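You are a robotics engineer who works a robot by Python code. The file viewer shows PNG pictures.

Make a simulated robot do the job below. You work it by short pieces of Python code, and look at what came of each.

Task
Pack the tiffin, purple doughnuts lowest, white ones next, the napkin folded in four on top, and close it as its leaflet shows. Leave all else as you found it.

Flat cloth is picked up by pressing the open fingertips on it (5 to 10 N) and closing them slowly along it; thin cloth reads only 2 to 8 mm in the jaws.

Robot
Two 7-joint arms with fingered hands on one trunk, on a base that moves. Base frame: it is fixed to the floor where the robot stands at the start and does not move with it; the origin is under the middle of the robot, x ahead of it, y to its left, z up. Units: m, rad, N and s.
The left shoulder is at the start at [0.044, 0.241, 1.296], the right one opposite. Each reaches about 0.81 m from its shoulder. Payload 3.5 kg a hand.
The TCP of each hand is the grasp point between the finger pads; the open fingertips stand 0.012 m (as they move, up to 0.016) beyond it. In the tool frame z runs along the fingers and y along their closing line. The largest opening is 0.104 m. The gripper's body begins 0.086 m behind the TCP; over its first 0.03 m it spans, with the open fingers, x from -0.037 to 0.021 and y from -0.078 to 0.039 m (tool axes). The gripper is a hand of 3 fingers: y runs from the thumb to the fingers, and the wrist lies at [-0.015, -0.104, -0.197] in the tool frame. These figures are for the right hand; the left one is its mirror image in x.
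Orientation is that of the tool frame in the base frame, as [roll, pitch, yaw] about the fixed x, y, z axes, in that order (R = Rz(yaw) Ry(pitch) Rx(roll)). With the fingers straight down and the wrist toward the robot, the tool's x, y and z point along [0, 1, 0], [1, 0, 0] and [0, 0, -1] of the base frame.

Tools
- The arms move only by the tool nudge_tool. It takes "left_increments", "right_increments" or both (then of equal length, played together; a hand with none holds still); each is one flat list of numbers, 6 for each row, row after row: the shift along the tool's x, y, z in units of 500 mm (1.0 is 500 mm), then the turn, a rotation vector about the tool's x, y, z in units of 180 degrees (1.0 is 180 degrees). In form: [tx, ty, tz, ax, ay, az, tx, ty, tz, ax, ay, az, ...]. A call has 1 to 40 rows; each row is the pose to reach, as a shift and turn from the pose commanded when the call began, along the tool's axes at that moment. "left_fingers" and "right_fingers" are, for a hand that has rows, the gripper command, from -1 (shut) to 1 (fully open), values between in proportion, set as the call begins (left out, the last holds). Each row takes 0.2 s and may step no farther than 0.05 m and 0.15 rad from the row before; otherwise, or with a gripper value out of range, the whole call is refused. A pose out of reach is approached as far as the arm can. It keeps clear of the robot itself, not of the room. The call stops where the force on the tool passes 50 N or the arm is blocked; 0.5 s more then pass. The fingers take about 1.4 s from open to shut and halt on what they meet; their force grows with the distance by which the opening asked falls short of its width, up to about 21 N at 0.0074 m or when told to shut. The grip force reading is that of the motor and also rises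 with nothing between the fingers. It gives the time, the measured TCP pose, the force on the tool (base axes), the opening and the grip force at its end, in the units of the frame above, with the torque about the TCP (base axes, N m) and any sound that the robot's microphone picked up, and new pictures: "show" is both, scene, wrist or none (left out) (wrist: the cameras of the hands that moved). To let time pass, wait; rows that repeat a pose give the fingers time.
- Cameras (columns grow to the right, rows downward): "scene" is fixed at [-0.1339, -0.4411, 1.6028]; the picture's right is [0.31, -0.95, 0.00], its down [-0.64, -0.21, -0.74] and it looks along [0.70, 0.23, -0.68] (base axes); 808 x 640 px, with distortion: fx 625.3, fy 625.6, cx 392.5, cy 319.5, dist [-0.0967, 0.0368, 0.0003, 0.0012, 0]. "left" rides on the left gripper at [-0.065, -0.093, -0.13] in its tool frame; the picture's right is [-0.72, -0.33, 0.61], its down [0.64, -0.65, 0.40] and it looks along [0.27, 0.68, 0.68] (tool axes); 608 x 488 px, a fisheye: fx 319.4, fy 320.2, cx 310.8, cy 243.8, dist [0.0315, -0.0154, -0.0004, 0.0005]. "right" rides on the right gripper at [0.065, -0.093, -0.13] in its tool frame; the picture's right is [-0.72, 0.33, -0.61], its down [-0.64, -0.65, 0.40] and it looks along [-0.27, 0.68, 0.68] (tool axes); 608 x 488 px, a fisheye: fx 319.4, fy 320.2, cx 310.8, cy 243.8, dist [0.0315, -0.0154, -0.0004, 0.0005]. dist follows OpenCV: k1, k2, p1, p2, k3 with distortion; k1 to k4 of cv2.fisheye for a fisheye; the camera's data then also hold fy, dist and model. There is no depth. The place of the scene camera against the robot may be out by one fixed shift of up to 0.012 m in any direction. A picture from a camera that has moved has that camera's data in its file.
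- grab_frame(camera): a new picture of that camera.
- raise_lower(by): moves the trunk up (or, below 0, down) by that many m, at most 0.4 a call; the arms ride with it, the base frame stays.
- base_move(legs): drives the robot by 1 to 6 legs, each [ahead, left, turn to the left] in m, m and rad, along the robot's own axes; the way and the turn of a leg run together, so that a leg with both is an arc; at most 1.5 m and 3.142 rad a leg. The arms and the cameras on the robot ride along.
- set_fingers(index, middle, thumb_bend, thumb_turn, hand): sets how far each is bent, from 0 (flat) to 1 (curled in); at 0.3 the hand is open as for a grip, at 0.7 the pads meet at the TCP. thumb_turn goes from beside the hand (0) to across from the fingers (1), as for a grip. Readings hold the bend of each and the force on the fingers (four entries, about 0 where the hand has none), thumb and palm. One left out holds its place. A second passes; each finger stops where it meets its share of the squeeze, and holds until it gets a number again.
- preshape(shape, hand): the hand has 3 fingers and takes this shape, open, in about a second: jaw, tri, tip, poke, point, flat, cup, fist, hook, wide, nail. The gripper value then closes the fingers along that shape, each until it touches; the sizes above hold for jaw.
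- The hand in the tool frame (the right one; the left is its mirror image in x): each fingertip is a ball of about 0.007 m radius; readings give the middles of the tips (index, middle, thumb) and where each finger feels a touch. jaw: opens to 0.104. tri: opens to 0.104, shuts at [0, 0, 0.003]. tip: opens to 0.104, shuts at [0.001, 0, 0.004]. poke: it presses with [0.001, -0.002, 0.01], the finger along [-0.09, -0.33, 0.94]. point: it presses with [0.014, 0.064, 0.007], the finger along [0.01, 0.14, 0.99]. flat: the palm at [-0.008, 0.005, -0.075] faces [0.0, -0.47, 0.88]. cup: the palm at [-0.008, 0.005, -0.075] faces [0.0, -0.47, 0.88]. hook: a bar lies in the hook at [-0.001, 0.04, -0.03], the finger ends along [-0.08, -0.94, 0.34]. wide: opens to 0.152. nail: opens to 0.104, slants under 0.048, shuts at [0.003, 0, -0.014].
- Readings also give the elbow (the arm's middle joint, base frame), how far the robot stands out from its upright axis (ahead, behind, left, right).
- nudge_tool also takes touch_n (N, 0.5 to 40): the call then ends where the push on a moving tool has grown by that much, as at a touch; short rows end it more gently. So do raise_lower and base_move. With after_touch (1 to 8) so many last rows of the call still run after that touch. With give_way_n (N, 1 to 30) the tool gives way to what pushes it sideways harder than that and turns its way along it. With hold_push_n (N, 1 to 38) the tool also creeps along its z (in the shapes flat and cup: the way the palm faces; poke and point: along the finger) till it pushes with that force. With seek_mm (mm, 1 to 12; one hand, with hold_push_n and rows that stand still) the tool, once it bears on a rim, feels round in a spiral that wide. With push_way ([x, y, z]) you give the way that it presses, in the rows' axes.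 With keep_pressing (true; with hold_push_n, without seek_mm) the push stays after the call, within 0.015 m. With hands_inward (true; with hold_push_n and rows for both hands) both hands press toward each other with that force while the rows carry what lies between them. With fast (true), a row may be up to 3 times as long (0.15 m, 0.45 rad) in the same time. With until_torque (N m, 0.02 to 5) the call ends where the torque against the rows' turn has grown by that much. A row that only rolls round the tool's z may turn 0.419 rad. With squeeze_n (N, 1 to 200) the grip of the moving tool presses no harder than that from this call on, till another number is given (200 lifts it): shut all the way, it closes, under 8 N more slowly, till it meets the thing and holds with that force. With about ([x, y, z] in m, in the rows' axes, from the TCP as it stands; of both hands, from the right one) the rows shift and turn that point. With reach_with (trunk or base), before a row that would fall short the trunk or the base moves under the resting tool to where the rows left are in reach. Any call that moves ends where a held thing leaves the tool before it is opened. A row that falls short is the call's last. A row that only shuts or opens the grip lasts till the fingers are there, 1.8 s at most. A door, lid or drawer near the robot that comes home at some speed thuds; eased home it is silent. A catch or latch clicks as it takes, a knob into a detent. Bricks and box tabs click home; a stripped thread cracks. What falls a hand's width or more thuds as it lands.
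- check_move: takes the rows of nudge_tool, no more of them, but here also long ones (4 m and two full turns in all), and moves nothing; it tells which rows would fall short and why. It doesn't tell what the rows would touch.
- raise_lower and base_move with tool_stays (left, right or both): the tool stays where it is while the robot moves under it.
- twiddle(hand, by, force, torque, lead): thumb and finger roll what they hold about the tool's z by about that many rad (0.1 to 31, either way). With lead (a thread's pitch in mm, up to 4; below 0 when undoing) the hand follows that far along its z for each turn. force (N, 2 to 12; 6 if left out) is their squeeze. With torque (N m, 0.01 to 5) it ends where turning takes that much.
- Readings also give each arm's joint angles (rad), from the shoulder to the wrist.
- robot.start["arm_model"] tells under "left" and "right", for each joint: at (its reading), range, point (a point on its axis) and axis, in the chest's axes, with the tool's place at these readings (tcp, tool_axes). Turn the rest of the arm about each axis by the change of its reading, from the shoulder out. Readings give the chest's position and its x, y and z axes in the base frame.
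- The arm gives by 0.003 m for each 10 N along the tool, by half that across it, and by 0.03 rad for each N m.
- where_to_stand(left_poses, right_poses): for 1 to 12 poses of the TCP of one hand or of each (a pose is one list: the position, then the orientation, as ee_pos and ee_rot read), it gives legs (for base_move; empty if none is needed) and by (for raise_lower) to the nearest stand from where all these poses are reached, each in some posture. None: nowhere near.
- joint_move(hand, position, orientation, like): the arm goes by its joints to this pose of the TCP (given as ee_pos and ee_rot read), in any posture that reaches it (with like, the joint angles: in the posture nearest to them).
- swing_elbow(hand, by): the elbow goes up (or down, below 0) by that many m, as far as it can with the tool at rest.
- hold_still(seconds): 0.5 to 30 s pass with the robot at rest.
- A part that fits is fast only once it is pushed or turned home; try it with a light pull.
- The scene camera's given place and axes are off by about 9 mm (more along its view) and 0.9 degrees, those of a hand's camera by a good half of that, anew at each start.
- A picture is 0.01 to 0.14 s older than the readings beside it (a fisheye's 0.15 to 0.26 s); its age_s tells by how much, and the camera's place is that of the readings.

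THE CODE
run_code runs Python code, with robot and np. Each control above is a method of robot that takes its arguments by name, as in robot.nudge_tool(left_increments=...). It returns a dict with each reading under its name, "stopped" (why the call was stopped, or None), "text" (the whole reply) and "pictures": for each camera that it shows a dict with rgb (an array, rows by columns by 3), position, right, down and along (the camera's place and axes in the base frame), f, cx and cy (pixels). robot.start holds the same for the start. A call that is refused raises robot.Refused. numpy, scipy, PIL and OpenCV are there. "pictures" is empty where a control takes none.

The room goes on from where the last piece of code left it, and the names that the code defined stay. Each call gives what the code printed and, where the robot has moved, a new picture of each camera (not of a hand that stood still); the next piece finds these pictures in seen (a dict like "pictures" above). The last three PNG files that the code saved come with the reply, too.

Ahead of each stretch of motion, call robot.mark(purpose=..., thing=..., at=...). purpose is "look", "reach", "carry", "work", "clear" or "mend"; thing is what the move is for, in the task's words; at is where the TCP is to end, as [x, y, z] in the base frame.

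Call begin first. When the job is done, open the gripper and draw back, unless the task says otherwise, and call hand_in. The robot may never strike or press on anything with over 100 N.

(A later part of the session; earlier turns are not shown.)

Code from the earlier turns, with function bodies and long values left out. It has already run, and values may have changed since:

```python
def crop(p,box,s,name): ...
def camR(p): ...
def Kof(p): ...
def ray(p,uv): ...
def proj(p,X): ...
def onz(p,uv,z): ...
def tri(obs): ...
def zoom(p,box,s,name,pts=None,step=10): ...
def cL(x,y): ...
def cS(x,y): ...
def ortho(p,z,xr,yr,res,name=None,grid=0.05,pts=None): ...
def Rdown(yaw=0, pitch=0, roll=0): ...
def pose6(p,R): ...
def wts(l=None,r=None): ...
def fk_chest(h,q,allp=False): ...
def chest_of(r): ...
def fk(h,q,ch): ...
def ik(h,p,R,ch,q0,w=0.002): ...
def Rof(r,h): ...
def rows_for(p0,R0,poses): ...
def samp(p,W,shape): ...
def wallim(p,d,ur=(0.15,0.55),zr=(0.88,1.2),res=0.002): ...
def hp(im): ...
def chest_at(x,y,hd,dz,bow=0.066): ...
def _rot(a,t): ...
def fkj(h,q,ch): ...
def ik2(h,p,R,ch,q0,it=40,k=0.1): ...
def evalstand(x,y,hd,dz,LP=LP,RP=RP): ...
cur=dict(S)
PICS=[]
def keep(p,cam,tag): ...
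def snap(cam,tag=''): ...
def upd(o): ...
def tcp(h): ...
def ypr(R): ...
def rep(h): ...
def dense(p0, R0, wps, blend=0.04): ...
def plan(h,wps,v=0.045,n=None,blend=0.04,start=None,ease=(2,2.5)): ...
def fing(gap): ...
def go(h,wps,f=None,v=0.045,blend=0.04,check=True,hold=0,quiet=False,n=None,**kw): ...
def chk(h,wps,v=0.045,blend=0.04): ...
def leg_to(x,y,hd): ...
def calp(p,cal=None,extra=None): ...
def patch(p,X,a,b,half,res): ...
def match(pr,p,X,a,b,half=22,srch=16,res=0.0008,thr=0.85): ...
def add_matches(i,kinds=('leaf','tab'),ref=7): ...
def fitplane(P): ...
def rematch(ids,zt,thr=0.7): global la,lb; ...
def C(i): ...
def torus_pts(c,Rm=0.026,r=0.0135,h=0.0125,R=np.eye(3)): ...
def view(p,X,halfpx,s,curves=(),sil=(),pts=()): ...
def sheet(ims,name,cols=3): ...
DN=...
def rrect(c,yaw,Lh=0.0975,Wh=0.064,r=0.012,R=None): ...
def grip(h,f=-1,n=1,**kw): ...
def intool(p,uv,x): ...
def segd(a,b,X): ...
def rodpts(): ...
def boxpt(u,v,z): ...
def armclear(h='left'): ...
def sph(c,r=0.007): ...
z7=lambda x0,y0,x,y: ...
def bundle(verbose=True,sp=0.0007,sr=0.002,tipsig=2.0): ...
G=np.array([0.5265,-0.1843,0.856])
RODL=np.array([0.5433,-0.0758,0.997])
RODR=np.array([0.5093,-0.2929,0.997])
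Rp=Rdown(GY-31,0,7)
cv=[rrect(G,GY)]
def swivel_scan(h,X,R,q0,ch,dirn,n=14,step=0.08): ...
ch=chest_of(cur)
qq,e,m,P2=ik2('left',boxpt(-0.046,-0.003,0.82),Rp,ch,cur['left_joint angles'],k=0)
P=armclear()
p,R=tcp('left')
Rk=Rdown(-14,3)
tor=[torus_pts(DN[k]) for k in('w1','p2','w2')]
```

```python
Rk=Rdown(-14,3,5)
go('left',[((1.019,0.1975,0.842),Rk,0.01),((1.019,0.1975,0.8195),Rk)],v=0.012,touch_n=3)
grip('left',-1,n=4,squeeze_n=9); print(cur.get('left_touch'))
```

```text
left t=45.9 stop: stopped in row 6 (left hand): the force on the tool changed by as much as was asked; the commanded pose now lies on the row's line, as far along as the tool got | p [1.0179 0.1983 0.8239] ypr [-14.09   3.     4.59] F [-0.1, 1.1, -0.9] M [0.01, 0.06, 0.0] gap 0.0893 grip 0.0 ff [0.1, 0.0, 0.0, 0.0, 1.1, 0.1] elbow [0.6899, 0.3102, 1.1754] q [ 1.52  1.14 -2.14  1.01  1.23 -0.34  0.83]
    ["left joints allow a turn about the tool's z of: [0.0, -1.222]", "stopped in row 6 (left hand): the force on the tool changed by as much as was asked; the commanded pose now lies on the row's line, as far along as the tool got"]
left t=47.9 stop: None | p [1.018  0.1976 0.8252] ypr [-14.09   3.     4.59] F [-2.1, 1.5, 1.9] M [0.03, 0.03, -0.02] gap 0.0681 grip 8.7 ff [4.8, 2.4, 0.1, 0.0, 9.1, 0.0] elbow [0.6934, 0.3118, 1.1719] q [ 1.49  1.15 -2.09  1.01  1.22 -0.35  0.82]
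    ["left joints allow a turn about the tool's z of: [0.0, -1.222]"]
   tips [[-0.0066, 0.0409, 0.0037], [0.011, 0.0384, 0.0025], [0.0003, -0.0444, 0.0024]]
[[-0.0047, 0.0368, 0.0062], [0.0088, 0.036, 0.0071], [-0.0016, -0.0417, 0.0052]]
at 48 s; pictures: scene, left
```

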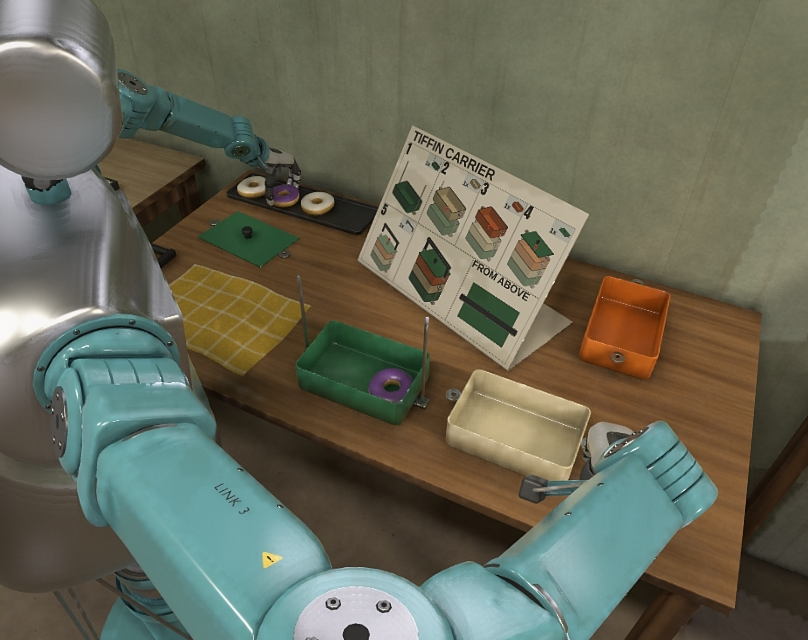

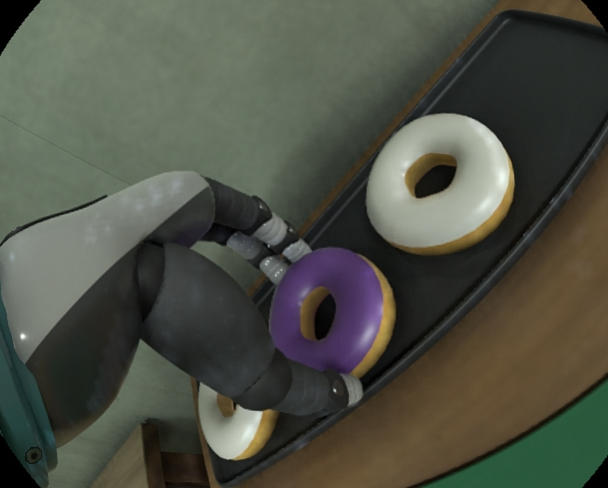

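```python
snap('left','p2 a'); snap('scene','p2 a')
p=C(-2); tp=[p['tp']+p['tR']@t for t in p['tips']]
ortho(p,0.812,(0.93,1.10),(0.04,0.36),0.00025,'a.png',grid=0.02,pts=tp)
tor=[torus_pts(DN[k]) for k in('w1','p2','w2')]
sheet([view(C(-1),(1.01,0.15,0.82),(85,50),7,sil=tor)],'b.png')
print(tp, fkj('left',cur['left_joint angles'],chest_of(cur))[2][1])
for yw in(-45,-40,-35,25,35): chk('left',[((1.018,0.198,0.818),Rdown(yw,1,4))])
```

```text
[array([1.0563, 0.1815, 0.8231]), array([1.058 , 0.1991, 0.8256]), array([0.9752, 0.2088, 0.8205])] [0.4097 0.2071 1.2156]
6 every row is in reach
6 every row is in reach
5 every row is in reach
7 every row is in reach
9 every row is in reach
at 48 s; pictures: scene, a.png, b.png
```

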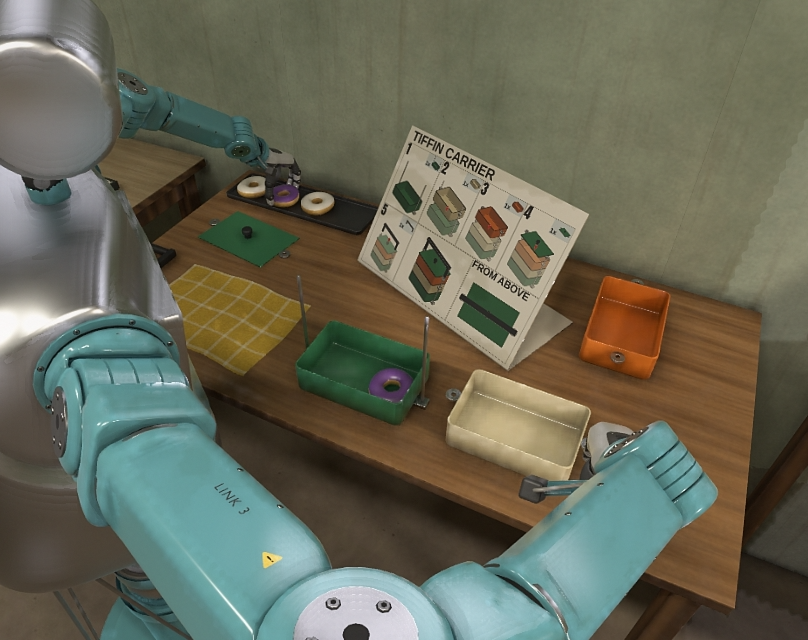

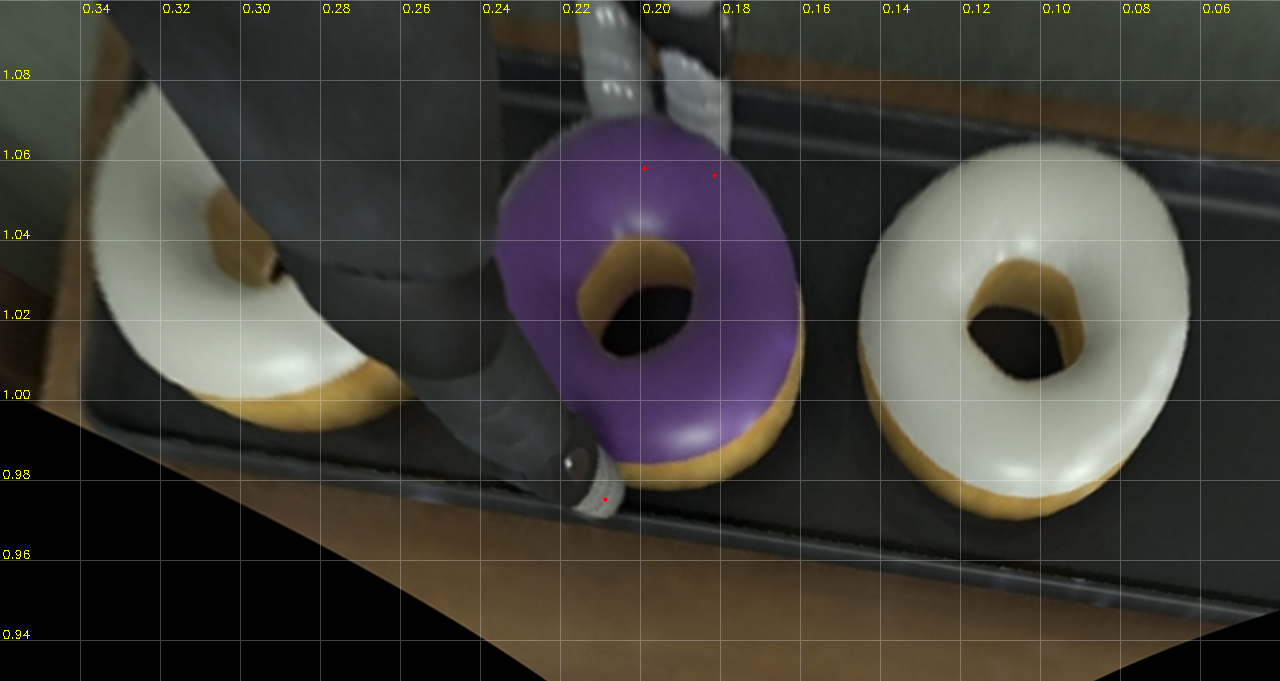

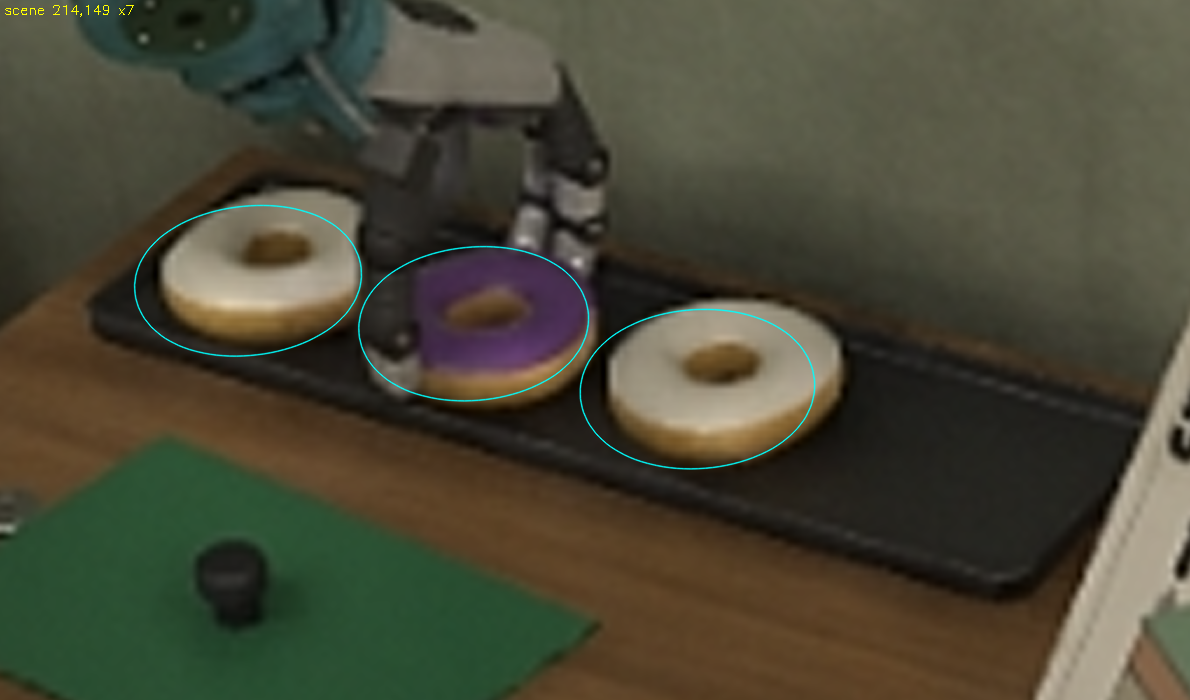

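```python
robot.mark(purpose='mend',thing='second purple doughnut',at=[1.019,0.196,0.818])
Rk=Rdown(-50,0,5)
p,R=tcp('left')
go('left',[(p+[0,0,0.006],Rdown(-18,3,5),0.003),((1.019,0.196,0.833),Rk)],f=fing(0.088),v=0.03)
go('left',[((1.019,0.196,0.818),Rk)],v=0.006,touch_n=2.5)
snap('left','p2 b'); p=C(-1); tp=[p['tp']+p['tR']@t for t in p['tips']]; print(tp,cur.get('left_touch'))
```

```text
left t=50.1 stop: None | p [1.0204 0.1953 0.8325] ypr [-49.73   0.15   4.76] F [0.1, 0.2, 0.7] M [0.01, 0.0, 0.02] gap 0.0863 grip 0.1 ff [0.1, 0.1, 0.1, 0.1, 0.0, 0.1] elbow [0.6913, 0.2813, 1.1302] q [ 1.17  1.04 -1.46  0.51  2.31 -0.7  -1.09]
    ["left joints allow a turn about the tool's z of: [0.0, -0.175]"]
left t=51.7 stop: None | p [1.0197 0.1983 0.8183] ypr [-49.76  -0.2    5.62] F [-0.2, -0.9, 0.2] M [0.04, 0.04, 0.01] gap 0.0861 grip 0.1 ff [0.1, 0.1, 0.1, 0.0, 0.7, 0.1] elbow [0.6878, 0.2806, 1.1189] q [ 1.14  1.   -1.43  0.45  2.33 -0.7  -1.14]
    ["left joints allow a turn about the tool's z of: [0.0, -0.175]"]
[array([1.0484, 0.1559, 0.8132]), array([1.061 , 0.167 , 0.8156]), array([0.9876, 0.239 , 0.8153])] [None, None, [-0.003, -0.0593, 0.0063]]
at 52 s; pictures: scene, left
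```

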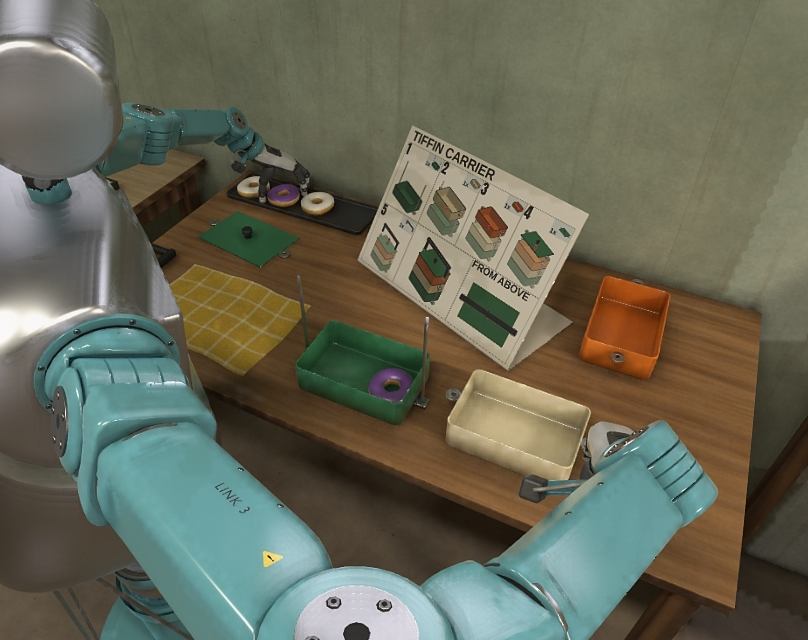

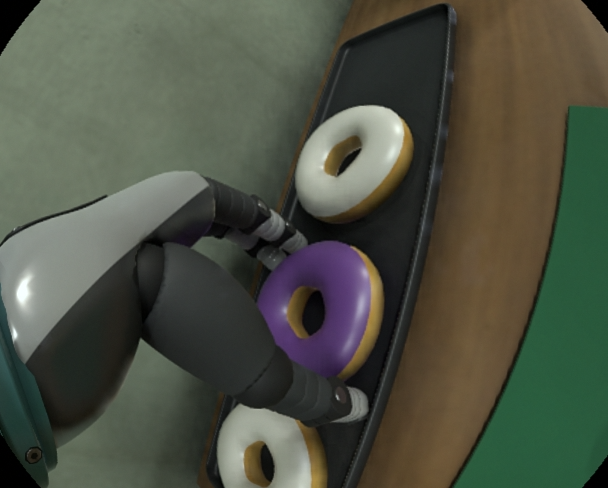

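```python
grip('left',-1,n=4,squeeze_n=9); print(cur.get('left_touch'))
G=np.array([0.5275,-0.1845,0.856]); GY=-8.4
if cur['left_grip_force']>7 and cur['left_finger_gap']>0.066:
    Rp=Rdown(GY-31,0,9)
    robot.mark(purpose='carry',thing='second purple doughnut',at=list(map(float,boxpt(0.044,-0.004,0.82))))
    p,R=tcp('left')
    go('left',[(p+[-0.004,0,0.045],R,0.025),((0.82,0.05,0.96),Rdown(-42,0,6),0.08),((0.655,-0.135,0.97),Rp,0.05),(boxpt(0.03,0.015,0.96),Rp,0.025),(boxpt(0.044,-0.004,0.915),Rp)],v=0.042)
    print(cur['left_fingertips'],cur.get('left_touch'))
    for c in('left','scene'): snap(c,'p2 over box')
    P=armclear(); ch=chest_of(cur); X=boxpt(0.044,-0.004,0.82)
    qq,e,m,P2=ik2('left',X,Rp,ch,cur['left_joint angles'],k=0)
    print('forearm now %.3f, at bottom %.3f hand %.3f'%(segd(P[3],P[5],rodpts()),segd(P2[3],P2[5],rodpts()),segd(P2[5],X+Rp@[0.008,-0.02,-0.1],rodpts())),qq,m)
    cv=[rrect(G,GY)]
    sheet([view(C(-2),(330,300),(200,180),2.5,curves=cv),view(C(-1),G,(110,100),4.5,curves=cv)],'a.png',2)
```

```text
left t=53.4 stop: None | p [1.0197 0.1984 0.8184] ypr [-49.76  -0.2    5.5 ] F [0.5, 1.1, 0.8] M [-0.02, -0.02, 0.01] gap 0.0724 grip 8.8 ff [5.6, 2.9, 0.0, 0.1, 8.2, 0.0] elbow [0.6878, 0.2806, 1.1189] q [ 1.14  1.   -1.43  0.45  2.33 -0.7  -1.14]
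    ["left joints allow a turn about the tool's z of: [0.0, -0.175]"]
   tips [[-0.0059, 0.043, 0.0045], [0.0107, 0.0409, 0.0042], [0.0001, -0.0439, 0.0038]]
[[-0.004, 0.0395, 0.0034], [0.0104, 0.0361, 0.0045], [0.0022, -0.0389, 0.0038]]
left t=57.6 stop: None | p [ 0.5261 -0.1357  0.916 ] ypr [-39.84  -0.15   8.94] F [0.3, -0.3, -0.5] M [0.01, -0.03, 0.01] gap 0.0711 grip 9.3 ff [5.9, 3.3, 0.0, 0.0, 8.2, 0.1] elbow [0.671, 0.0651, 1.1625] q [ 1.53  0.31 -1.83  2.22  0.73 -1.81  1.91]
    ["left joints allow a turn about the tool's z of: [4.538, -1.047]"]
[[-0.0062, 0.0442, 0.0042], [0.0107, 0.0409, 0.0042], [-0.0008, -0.0441, 0.0031]] [[-0.0038, 0.0385, 0.0032], [0.0098, 0.0358, 0.0023], [0.0006, -0.0386, 0.0034]]
forearm now 0.136, at bottom 0.069 hand 0.067 [ 1.3779  0.2761 -1.9964  2.0306  0.5102 -1.6633  1.9468] 0.34385814683737115
at 58 s; pictures: scene, left, a.png
```

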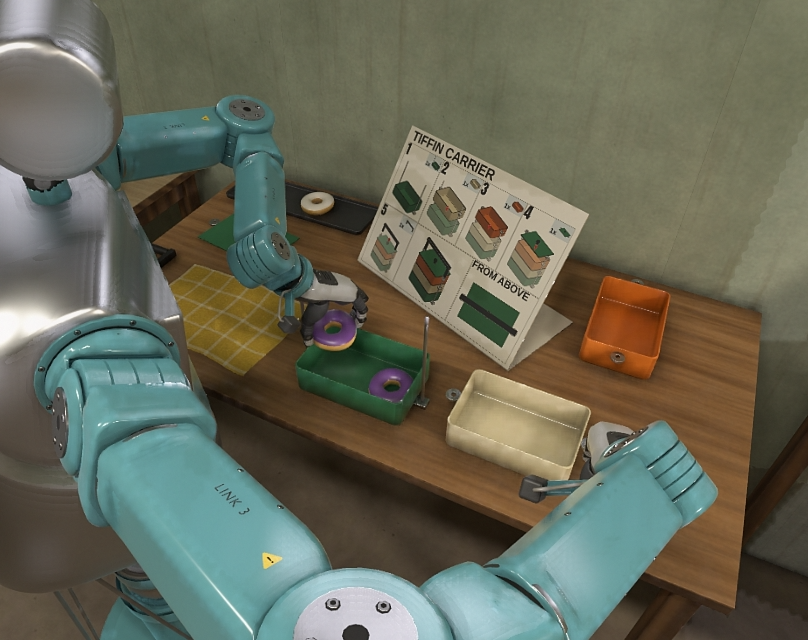

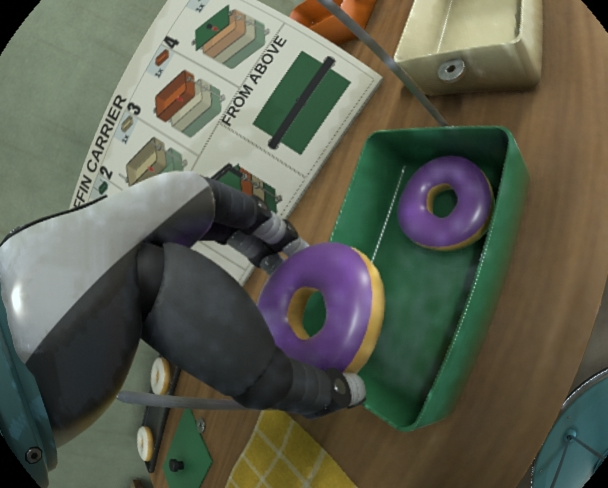

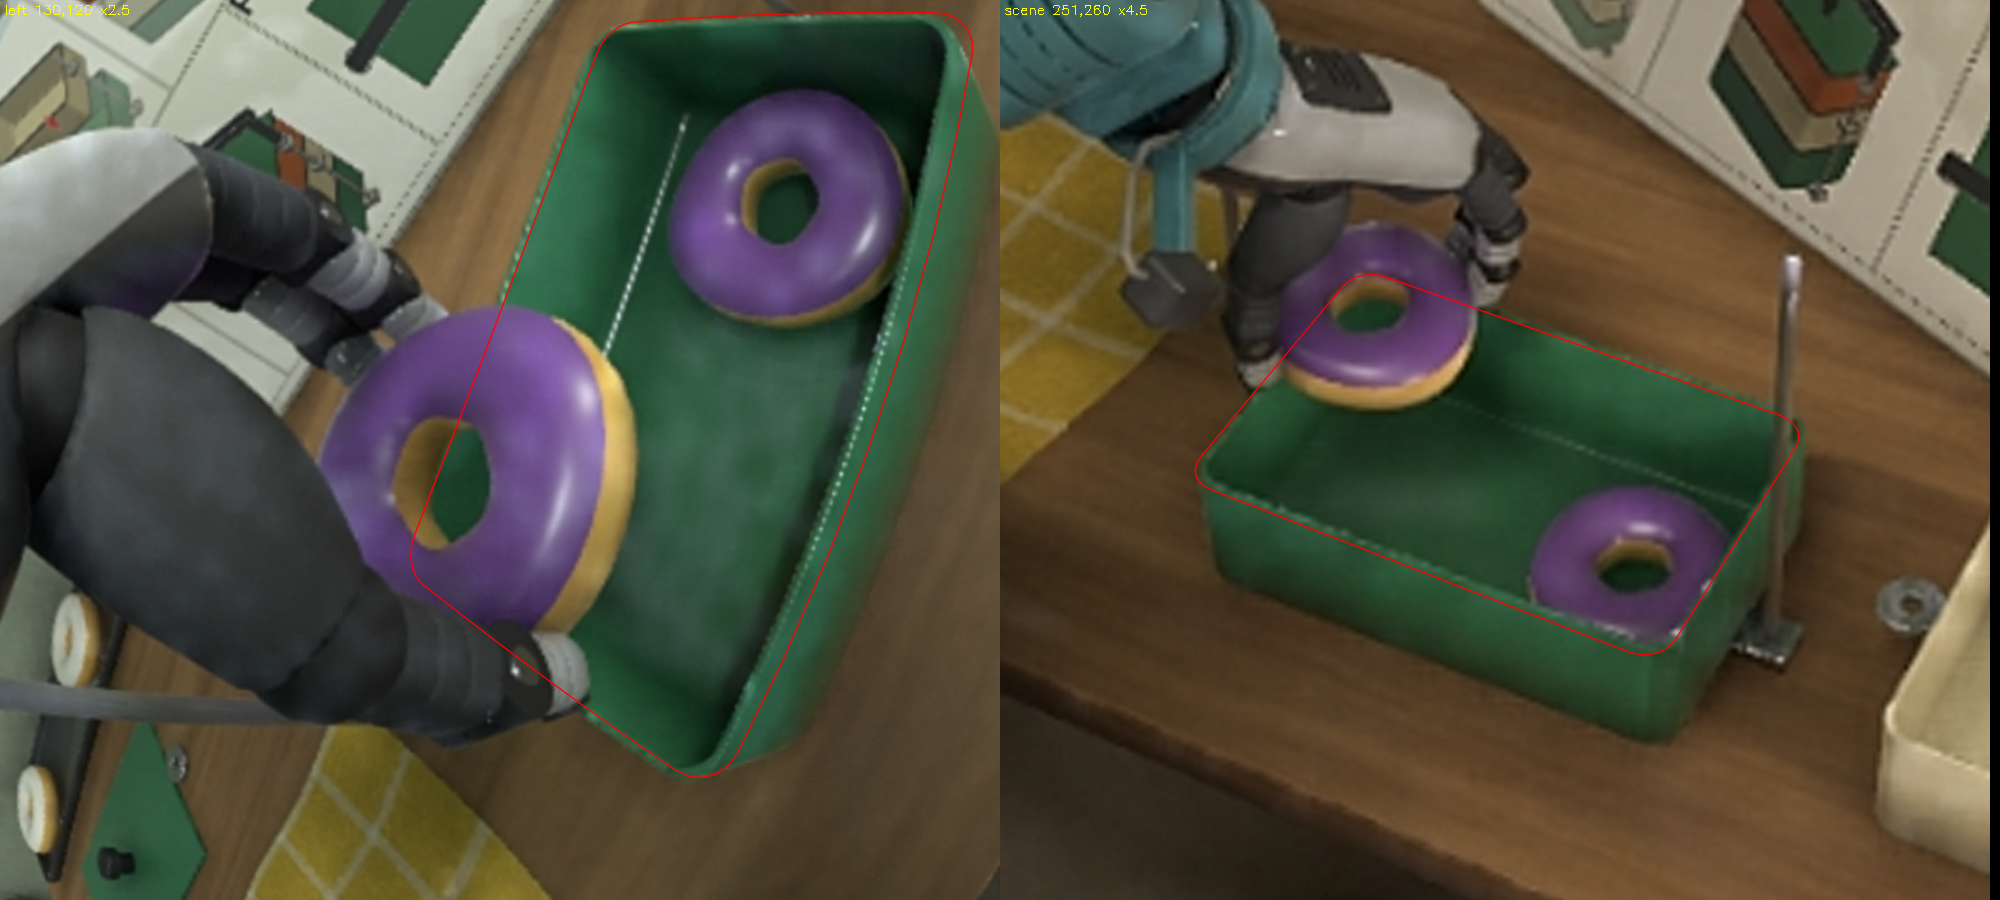

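```python
go('left',[(boxpt(0.040,0.0,0.875),Rp)],v=0.025,quiet=True)
go('left',[(boxpt(0.040,0.0,0.814),Rp)],v=0.012,touch_n=2)
print(cur['left_fingertips'],cur.get('left_touch'))
P=armclear(); print('forearm %.3f'%segd(P[3],P[5],rodpts()))
if tcp('left')[0][2]<0.826:
    robot.mark(purpose='clear',thing='second purple doughnut',at=list(map(float,boxpt(0.04,0,0.92))))
    grip('left',fing(0.084))
```

```text
left t=61.9 stop: stopped in row 7 (left hand): the force on the tool changed by as much as was asked; the commanded pose now lies on the row's line, as far along as the tool got | p [ 0.5337 -0.1466  0.8186] ypr [-39.55   0.15   8.94] F [0.0, 0.3, 0.7] M [0.02, 0.06, -0.04] gap 0.0707 grip 8.8 ff [6.0, 3.6, 0.0, 0.0, 8.1, 0.0] elbow [0.6556, 0.0611, 1.1133] q [ 1.38  0.27 -2.    2.    0.51 -1.64  1.94]
    ["left joints allow a turn about the tool's z of: [1.396, -1.396]", "stopped in row 7 (left hand): the force on the tool changed by as much as was asked; the commanded pose now lies on the row's line, as far along as the tool got"]
[[-0.0058, 0.0432, 0.003], [0.0107, 0.0409, 0.0042], [0.0006, -0.0438, 0.0025]] [[-0.004, 0.0394, 0.0038], [0.01, 0.0358, 0.0042], [0.0022, -0.0386, 0.0027]]
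forearm 0.064
left t=63.5 stop: None | p [ 0.5334 -0.1465  0.8184] ypr [-39.55   0.15   8.94] F [-1.9, 0.5, -0.2] M [-0.02, 0.0, -0.04] gap 0.0834 grip 0.1 ff [0.0, 1.2, 0.0, 0.0, 0.0, 0.1] elbow [0.6556, 0.0611, 1.1133] q [ 1.38  0.27 -2.    2.    0.51 -1.64  1.94]
    ["left joints allow a turn about the tool's z of: [1.396, -1.396]"]
   tips [[-0.0065, 0.0488, 0.004], [0.0108, 0.051, 0.0044], [0.0007, -0.0501, 0.0028]]
at 63 s; pictures: scene, left
```

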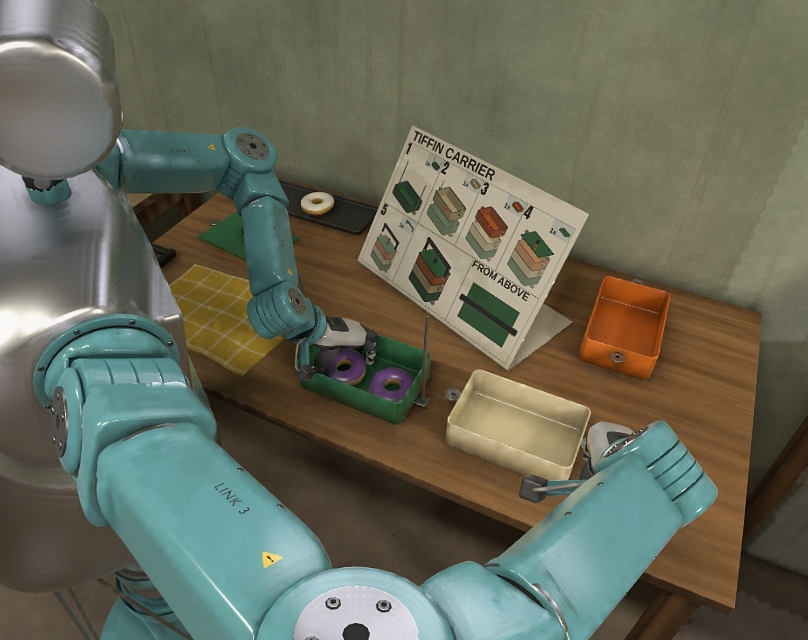

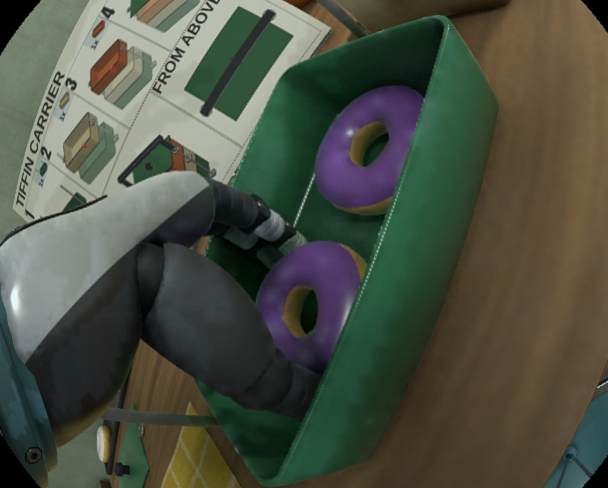

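```python
p,R=tcp('left')
robot.mark(purpose='clear',thing='second purple doughnut',at=[0.69,0.07,1.02])
go('left',[(p+[-0.003,0,0.07],R,0.015),(boxpt(0.03,0.015,0.96),R,0.025),((0.655,-0.13,0.985),Rdown(-45,5,5),0.05),((0.69,0.07,1.02),Rdown(-62,18,0))],v=0.045)
snap('left','wait1'); snap('scene','wait1')
robot.mark(purpose='reach',thing='cream tier',at=[0.4921,-0.4556,0.832])
upd(robot.preshape(shape='wide',hand='right')); print(cur['right_fingertips'],cur['right_finger_gap'])
go('right',[((0.47,-0.465,0.95),Rdown(-7),0.05),((0.4921,-0.4556,0.885),Rdown(-8.3))])
snap('right','over cream'); snap('scene','over cream'); print(len(PICS))
```

```text
CHECK: left hand would fall short: row 9, 10, 11, 12 (row 9: joint 4 at its end (1 is at the shoulder); short by 0.041 m and 0.07 rad; the last pose is in reach with the trunk moved by 0.05 m; with reach_with the robot looks for a place from which the rows are in reach)
left fingertips at the last pose, as now bent (base frame): [[0.707, 0.025, 1.032], [0.723, 0.031, 1.032], [0.668, 0.111, 1.002]]
Traceback (most recent call last):
  File "code38", line 4, in <module>
    go('left',[(p+[-0.003,0,0.07],R,0.015),(boxpt(0.03,0.015,0.96),R,0.025),((0.655,-0.13,0.985),Rdown(-45,5,5),0.05),((0.69,0.07,1.02),Rdown(-62,18,0))],v=0.045)
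    ~~^^^^^^^^^^^^^^^^^^^^^^^^^^^^^^^^^^^^^^^^^^^^^^^^^^^^^^^^^^^^^^^^^^^^^^^^^^^^^^^^^^^^^^^^^^^^^^^^^^^^^^^^^^^^^^^^^^^^^^^^^^^^^^^^^^^^^^^^^^^^^^^^^^^^^^^^^^^^
  File "code8", line 57, in go
    if 'fall short' in t: print('CHECK:',t); raise RuntimeError('falls short')
                                             ^^^^^^^^^^^^^^^^^^^^^^^^^^^^^^^^^
RuntimeError: falls short
at 63 s; pictures: scene
```

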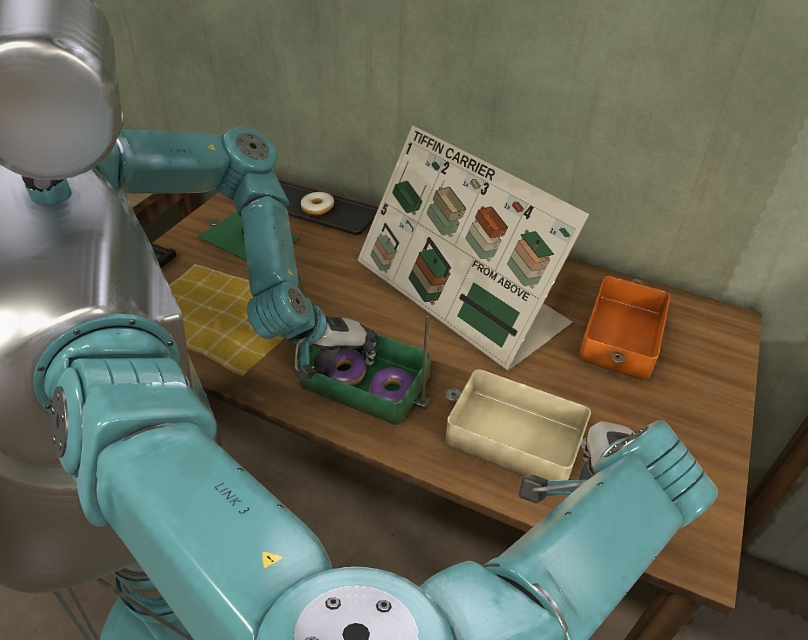

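```python
def hypo(cam,p,R):
    ref=[q for q in PICS if q['cam']==cam][0]; ref=calp(ref); q=dict(ref); M=R@ref['tR'].T
    q['position']=np.array(p)+M@(ref['position']-ref['tp'])
    for k in('right','down','along'): q[k]=M@ref[k]
    return q
p,R=tcp('left')
for X,Rw in[((0.72,-0.02,1.0),Rdown(-70,10)),((0.73,0.0,1.02),Rdown(-75,15)),((0.74,0.02,1.0),Rdown(-85,10)),((0.75,0.0,1.0),Rdown(-75,0,-10))]:
    q=hypo('left',X,Rw); print(q['position'],proj(q,RODL).round(),proj(q,RODR).round())
    chk('left',[(p+[-0.003,0,0.07],R,0.015),(boxpt(0.03,0.015,0.96),R,0.025),((0.655,-0.13,0.985),Rdown(-48,3,5),0.05),(X,Rw)])
```

```text
[0.6193 0.0591 1.1058] [585.  88.] [480.  -7.]
11 every row is in reach
[0.6343 0.0961 1.1159] [565.  91.] [473.  23.]
12 every row is in reach
[0.6632 0.1225 1.1058] [499.  45.] [410.  11.]
13 every row is in reach
[0.6834 0.074  1.133 ] [577.  92.] [468.   0.]
12 every row is in reach
at 63 s; pictures: scene
```

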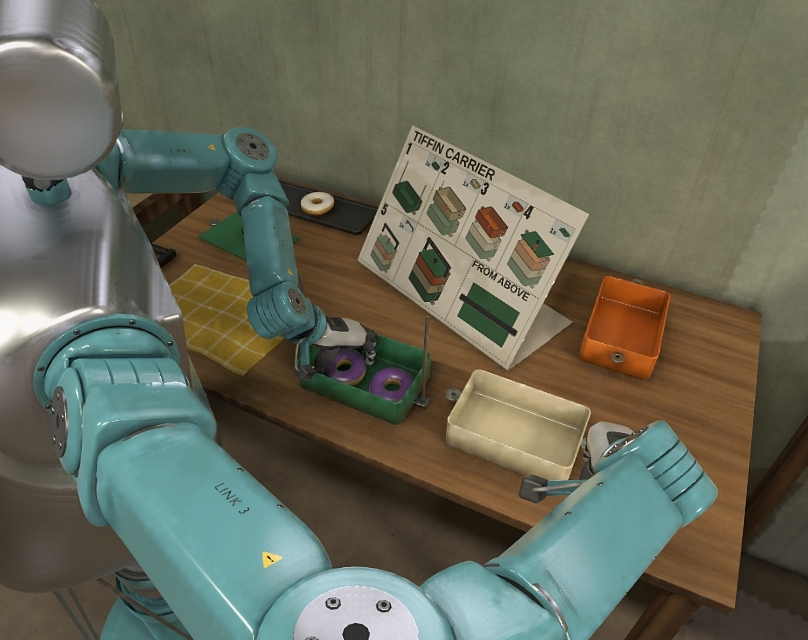

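```python
robot.mark(purpose='clear',thing='second purple doughnut',at=[0.735,0.01,1.02])
go('left',[(p+[-0.003,0,0.07],R,0.015),(boxpt(0.03,0.015,0.96),R,0.025),((0.655,-0.13,0.985),Rdown(-48,3,5),0.05),((0.735,0.01,1.02),Rdown(-80,18,0))],v=0.045)
snap('left','wait1'); snap('scene','wait1')
robot.mark(purpose='reach',thing='cream tier',at=[0.4921,-0.4556,0.832])
upd(robot.preshape(shape='wide',hand='right')); print(cur['right_fingertips'],cur['right_finger_gap'])
go('right',[((0.47,-0.465,0.95),Rdown(-7),0.05),((0.4921,-0.4556,0.885),Rdown(-8.3))])
snap('right','over cream'); snap('scene','over cream'); print(len(PICS))
```

```text
left t=66.4 stop: None | p [0.7355 0.0117 1.0211] ypr [-79.72  17.8    0.12] F [-0.2, 0.4, -0.3] M [0.04, 0.01, 0.0] gap 0.083 grip 0.0 ff [0.1, 0.0, 0.0, 0.0, 0.1, 0.1] elbow [0.6171, 0.4276, 1.2119] q [ 1.73  1.64 -1.76  2.2   1.65 -0.51 -0.21]
    ["left joints allow a turn about the tool's z of: [3.316, 0.0]"]
[[0.0064, 0.0817, -0.0138], [-0.0106, 0.082, -0.0112], [-0.0004, -0.0829, -0.0139]] 0.1508
right t=69.8 stop: None | p [ 0.491  -0.4562  0.8831] ypr [-8.12  0.03  0.  ] F [-0.3, 0.7, -0.3] M [0.02, -0.01, 0.0] gap 0.1514 grip 0.1 ff [0.0, 0.0, 0.0, 0.1, 0.1, 0.0] elbow [0.1744, -0.4341, 1.2672] q [-1.17  2.56  0.63  1.6   1.3  -0.2   0.71]
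    ["right joints allow a turn about the tool's z of: [0.0, 0.0]"]
33
at 70 s; pictures: scene, right, left
```

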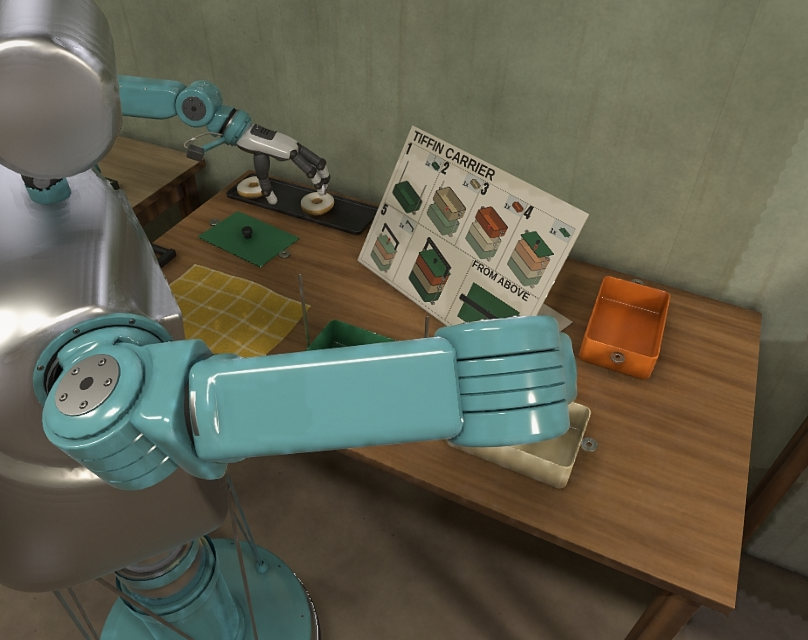

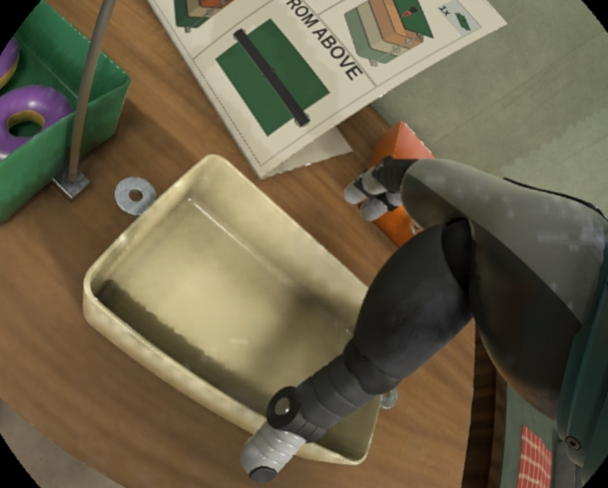

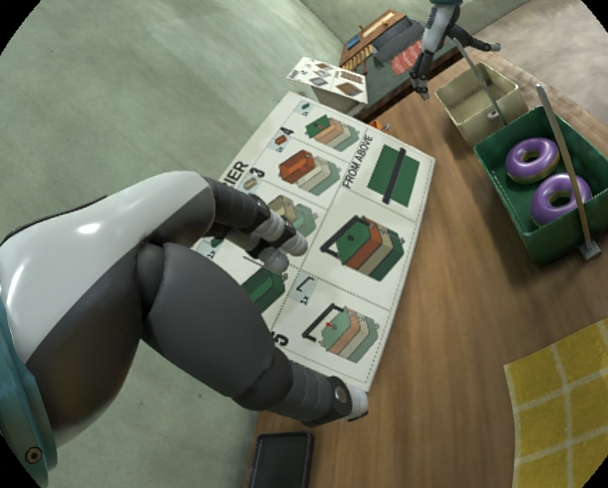

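```python
Rc=Rdown(-8.3)
ps=plan('right',[((0.4921,-0.4556,0.82),Rc,0.0),((0.4921,-0.4556,0.98),Rc),((0.53,-0.36,1.05),Rc),((0.53,-0.184,1.05),Rc),((0.53,-0.184,0.88),Rc)])
print(len(ps),robot.check_move(right_increments=rows_for(*tcp('right'),ps))['text'])
ch=chest_of(cur); X,R=tcp('right')
for d in(-1,):
    for q,P,e,m in swivel_scan('right',X,R,cur['right_joint angles'],ch,d,n=6,step=0.2): print('  elbow',P[3].round(3),'m %.2f e %.3f'%(m,e),q.round(2))
q,e,m,P=ik2('right',X,R,ch,[0.8,0.3,-0.6,1.4,0.7,-1.2,-0.1]); print(q,e,m,P[3])
for q,P,e,m in swivel_scan('right',X,R,q,ch,1,n=14,step=0.3): print('  elbow',P[3].round(3),'m %.2f e %.3f'%(m,e),q.round(2))
```

```text
17 right hand would fall short: row 1, 2, 3, 11, 12, 13, 14, 15, 16, 17 (row 1: joint 1, 2 at its end (1 is at the shoulder); short by 0.016 m and 0.0 rad; another posture of the arm reaches the last pose; with reach_with the robot looks for a place from which the rows are in reach)
right fingertips at the last pose, as now bent (base frame): [[0.613, -0.189, 0.895], [0.611, -0.206, 0.894], [0.448, -0.171, 0.896]]
  elbow [ 0.18  -0.434  1.271] m 0.00 e 0.002 [-1.15  2.57  0.6   1.59  1.31 -0.18  0.72]
  elbow [ 0.176 -0.436  1.271] m 0.00 e 0.012 [-1.15  2.55  0.63  1.59  1.32 -0.2   0.69]
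  elbow [ 0.174 -0.436  1.271] m 0.00 e 0.015 [-1.15  2.54  0.64  1.59  1.32 -0.21  0.68]
  elbow [ 0.174 -0.436  1.271] m 0.00 e 0.015 [-1.15  2.54  0.64  1.59  1.32 -0.21  0.68]
  elbow [ 0.174 -0.436  1.271] m 0.00 e 0.015 [-1.15  2.54  0.65  1.59  1.32 -0.21  0.68]
  elbow [ 0.174 -0.436  1.271] m 0.00 e 0.015 [-1.15  2.54  0.65  1.59  1.32 -0.21  0.68]
[ 0.76    0.5568 -0.5713  1.5935  0.8384 -1.2205 -0.0764] 1.5700924586837752e-16 0.7865805991955053 [ 0.1238 -0.3779  1.0188]
  elbow [ 0.124 -0.378  1.019] m 0.79 e 0.000 [ 0.76  0.56 -0.57  1.59  0.84 -1.22 -0.08]
  elbow [ 0.114 -0.4    1.045] m 0.90 e 0.000 [ 0.86  0.66 -0.77  1.59  0.93 -1.11  0.02]
  elbow [ 0.108 -0.417  1.073] m 0.92 e 0.000 [ 0.98  0.74 -0.97  1.59  1.01 -1.    0.11]
  elbow [ 0.107 -0.43   1.101] m 0.92 e 0.000 [ 1.12  0.79 -1.19  1.59  1.07 -0.9   0.18]
  elbow [ 0.11  -0.44   1.128] m 0.92 e 0.000 [ 1.27  0.82 -1.41  1.59  1.13 -0.8   0.25]
  elbow [ 0.116 -0.446  1.154] m 0.92 e 0.000 [ 1.42  0.83 -1.63  1.59  1.18 -0.69  0.32]
  elbow [ 0.124 -0.449  1.181] m 0.72 e 0.000 [ 1.57  0.81 -1.85  1.59  1.23 -0.59  0.38]
  elbow [ 0.137 -0.45   1.208] m 0.50 e 0.000 [ 1.71  0.77 -2.07  1.59  1.28 -0.48  0.46]
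  elbow [ 0.153 -0.446  1.235] m 0.29 e 0.000 [ 1.84  0.7  -2.28  1.59  1.31 -0.36  0.54]
  elbow [ 0.172 -0.438  1.261] m 0.09 e 0.000 [ 1.95  0.61 -2.47  1.59  1.32 -0.23  0.66]
  elbow [ 0.184 -0.432  1.274] m 0.00 e 0.002 [ 2.    0.56 -2.57  1.59  1.29 -0.16  0.75]
  elbow [ 0.188 -0.43   1.277] m 0.00 e 0.014 [ 2.01  0.54 -2.57  1.59  1.27 -0.14  0.79]
  elbow [ 0.19  -0.429  1.28 ] m 0.00 e 0.024 [ 2.02  0.53 -2.57  1.6   1.25 -0.13  0.83]
  elbow [ 0.192 -0.427  1.283] m 0.00 e 0.034 [ 2.03  0.52 -2.57  1.6   1.22 -0.12  0.87]
at 70 s; pictures: scene
```

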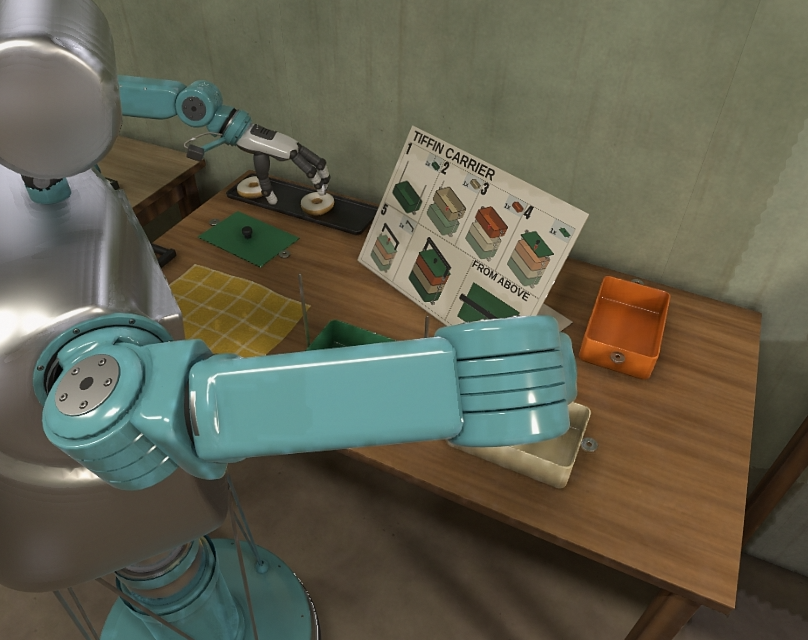

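```python
def simjoint(h,q0,q1,ch,n=9):
    for t in np.linspace(0,1,n):
        a,B,P,A=fkj(h,(1-t)*np.array(q0)+t*np.array(q1),ch); print('   %.2f'%t,a.round(3),ypr(B),'elbow',P[3].round(2))
q0=cur['right_joint angles']
for Xe in[(0.4921,-0.4556,0.90)]:
    q1,e,m,P=ik2('right',np.array(Xe),Rc,ch,[0.8,0.5,-0.6,1.6,0.8,-1.2,-0.1]); print(q1); simjoint('right',q0,q1,ch)
qs,e,m,P=ik2('right',np.array((0.40,-0.50,0.97)),Rc,ch,q0); print(qs,e)
simjoint('right',qs,q1,ch)
```

```text
[ 0.8206  0.6025 -0.6378  1.6183  0.8818 -1.2205 -0.0159]
   0.00 [ 0.492 -0.455  0.883] [-8.15  0.03  0.01] elbow [ 0.18 -0.44  1.27]
   0.12 [ 0.393 -0.603  0.949] [-20.83   1.29 -13.39] elbow [ 0.09 -0.44  1.3 ]
   0.25 [ 0.275 -0.683  0.988] [-33.39   2.61 -19.63] elbow [ 0.01 -0.43  1.3 ]
   0.38 [ 0.177 -0.705  0.98 ] [-43.6    2.21 -19.51] elbow [-0.06 -0.41  1.27]
   0.50 [ 0.135 -0.688  0.933] [-48.96  -0.41 -14.98] elbow [-0.09 -0.39  1.21]
   0.62 [ 0.164 -0.648  0.876] [-47.57  -3.75  -8.19] elbow [-0.09 -0.38  1.14]
   0.75 [ 0.252 -0.596  0.841] [-39.2   -5.33  -1.4 ] elbow [-0.04 -0.38  1.08]
   0.88 [ 0.372 -0.533  0.848] [-25.42  -3.67   2.36] elbow [ 0.03 -0.39  1.04]
   1.00 [ 0.492 -0.456  0.9  ] [-8.3  0.   0. ] elbow [ 0.12 -0.39  1.03]
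[-0.8359  2.2066  0.5397  1.7896  1.8485 -0.3734  0.0035] 2.4391387609003282e-14
   0.00 [ 0.4  -0.5   0.97] [-8.3  0.  -0. ] elbow [ 0.06 -0.44  1.31]
   0.12 [ 0.323 -0.574  0.989] [-17.67   0.18  -5.18] elbow [-0.01 -0.43  1.3 ]
   0.25 [ 0.254 -0.612  0.984] [-25.78   0.3   -6.42] elbow [-0.06 -0.41  1.27]
   0.38 [ 0.212 -0.62   0.955] [-31.36  -0.23  -4.64] elbow [-0.09 -0.4   1.22]
   0.50 [ 0.209 -0.608  0.915] [-33.42  -1.29  -1.16] elbow [-0.09 -0.39  1.16]
   0.62 [ 0.247 -0.583  0.877] [-31.56  -2.22   2.54] elbow [-0.07 -0.38  1.11]
   0.75 [ 0.316 -0.548  0.858] [-26.1   -2.32   4.92] elbow [-0.02 -0.39  1.06]
   0.88 [ 0.403 -0.505  0.865] [-17.95  -1.4    4.47] elbow [ 0.04 -0.39  1.04]
   1.00 [ 0.492 -0.456  0.9  ] [-8.3  0.   0. ] elbow [ 0.12 -0.39  1.03]
at 70 s; pictures: none, as the robot has not moved
```

```python
robot.mark(purpose='mend',thing='cream tier',at=[0.47,-0.465,0.965])
go('right',[((0.46,-0.47,0.935),Rc)])
Xe=np.array((0.47,-0.465,0.965)); q1,e,m,P=ik2('right',Xe,Rc,ch,[0.8,0.5,-0.6,1.6,0.8,-1.2,-0.1]); simjoint('right',cur['right_joint angles'],q1,ch)
pp=pose6(Xe,Rc)
upd(robot.joint_move(hand='right',position=pp[:3],orientation=pp[3:],like=[float(x) for x in q1])); rep('right')
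snap('right','over cream2'); snap('scene','over cream2'); snap('left','wait1b'); print(len(PICS))
```

```text
right t=70.6 stop: None | p [ 0.46   -0.4687  0.9349] ypr [-8.01  0.15  0.  ] F [-0.2, -0.7, 0.4] M [0.02, 0.0, -0.01] gap 0.1514 grip 0.1 ff [0.0, 0.0, 0.0, 0.0, 0.1, 0.0] elbow [0.1294, -0.4392, 1.2945] q [-1.    2.41  0.61  1.72  1.58 -0.28  0.39]
    ["right joints allow a turn about the tool's z of: [0.0, 0.0]"]
   0.00 [ 0.461 -0.468  0.937] [-8.05  0.22 -0.03] elbow [ 0.13 -0.44  1.3 ]
   0.12 [ 0.374 -0.576  0.985] [-19.35   0.49  -9.08] elbow [ 0.05 -0.43  1.32]
   0.25 [ 0.283 -0.634  1.008] [-29.86   1.06 -12.44] elbow [-0.02 -0.42  1.3 ]
   0.38 [ 0.216 -0.651  0.997] [-37.67   0.67 -11.08] elbow [-0.07 -0.4   1.27]
   0.50 [ 0.194 -0.64   0.964] [-41.12  -0.84  -6.73] elbow [-0.09 -0.39  1.21]
   0.62 [ 0.222 -0.612  0.928] [-39.25  -2.47  -1.36] elbow [-0.08 -0.39  1.15]
   0.75 [ 0.291 -0.573  0.91 ] [-32.28  -2.91   2.96] elbow [-0.04 -0.4   1.1 ]
   0.88 [ 0.381 -0.524  0.922] [-21.44  -1.72   4.02] elbow [ 0.03 -0.41  1.07]
   1.00 [ 0.47  -0.465  0.965] [-8.3  0.   0. ] elbow [ 0.11 -0.41  1.07]
right t=74.9 stop: None | p [ 0.4695 -0.4656  0.9654] ypr [-8.3  -0.03 -0.23] F [0.4, 0.3, -0.2] M [0.0, 0.02, -0.01] gap 0.1514 grip 0.0 ff [0.0, 0.0, 0.1, 0.0, 0.0, 0.1] elbow [0.109, -0.416, 1.0652] q [ 0.93  0.71 -0.64  1.72  1.01 -1.33  0.04]
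36
at 75 s; pictures: scene, right
```

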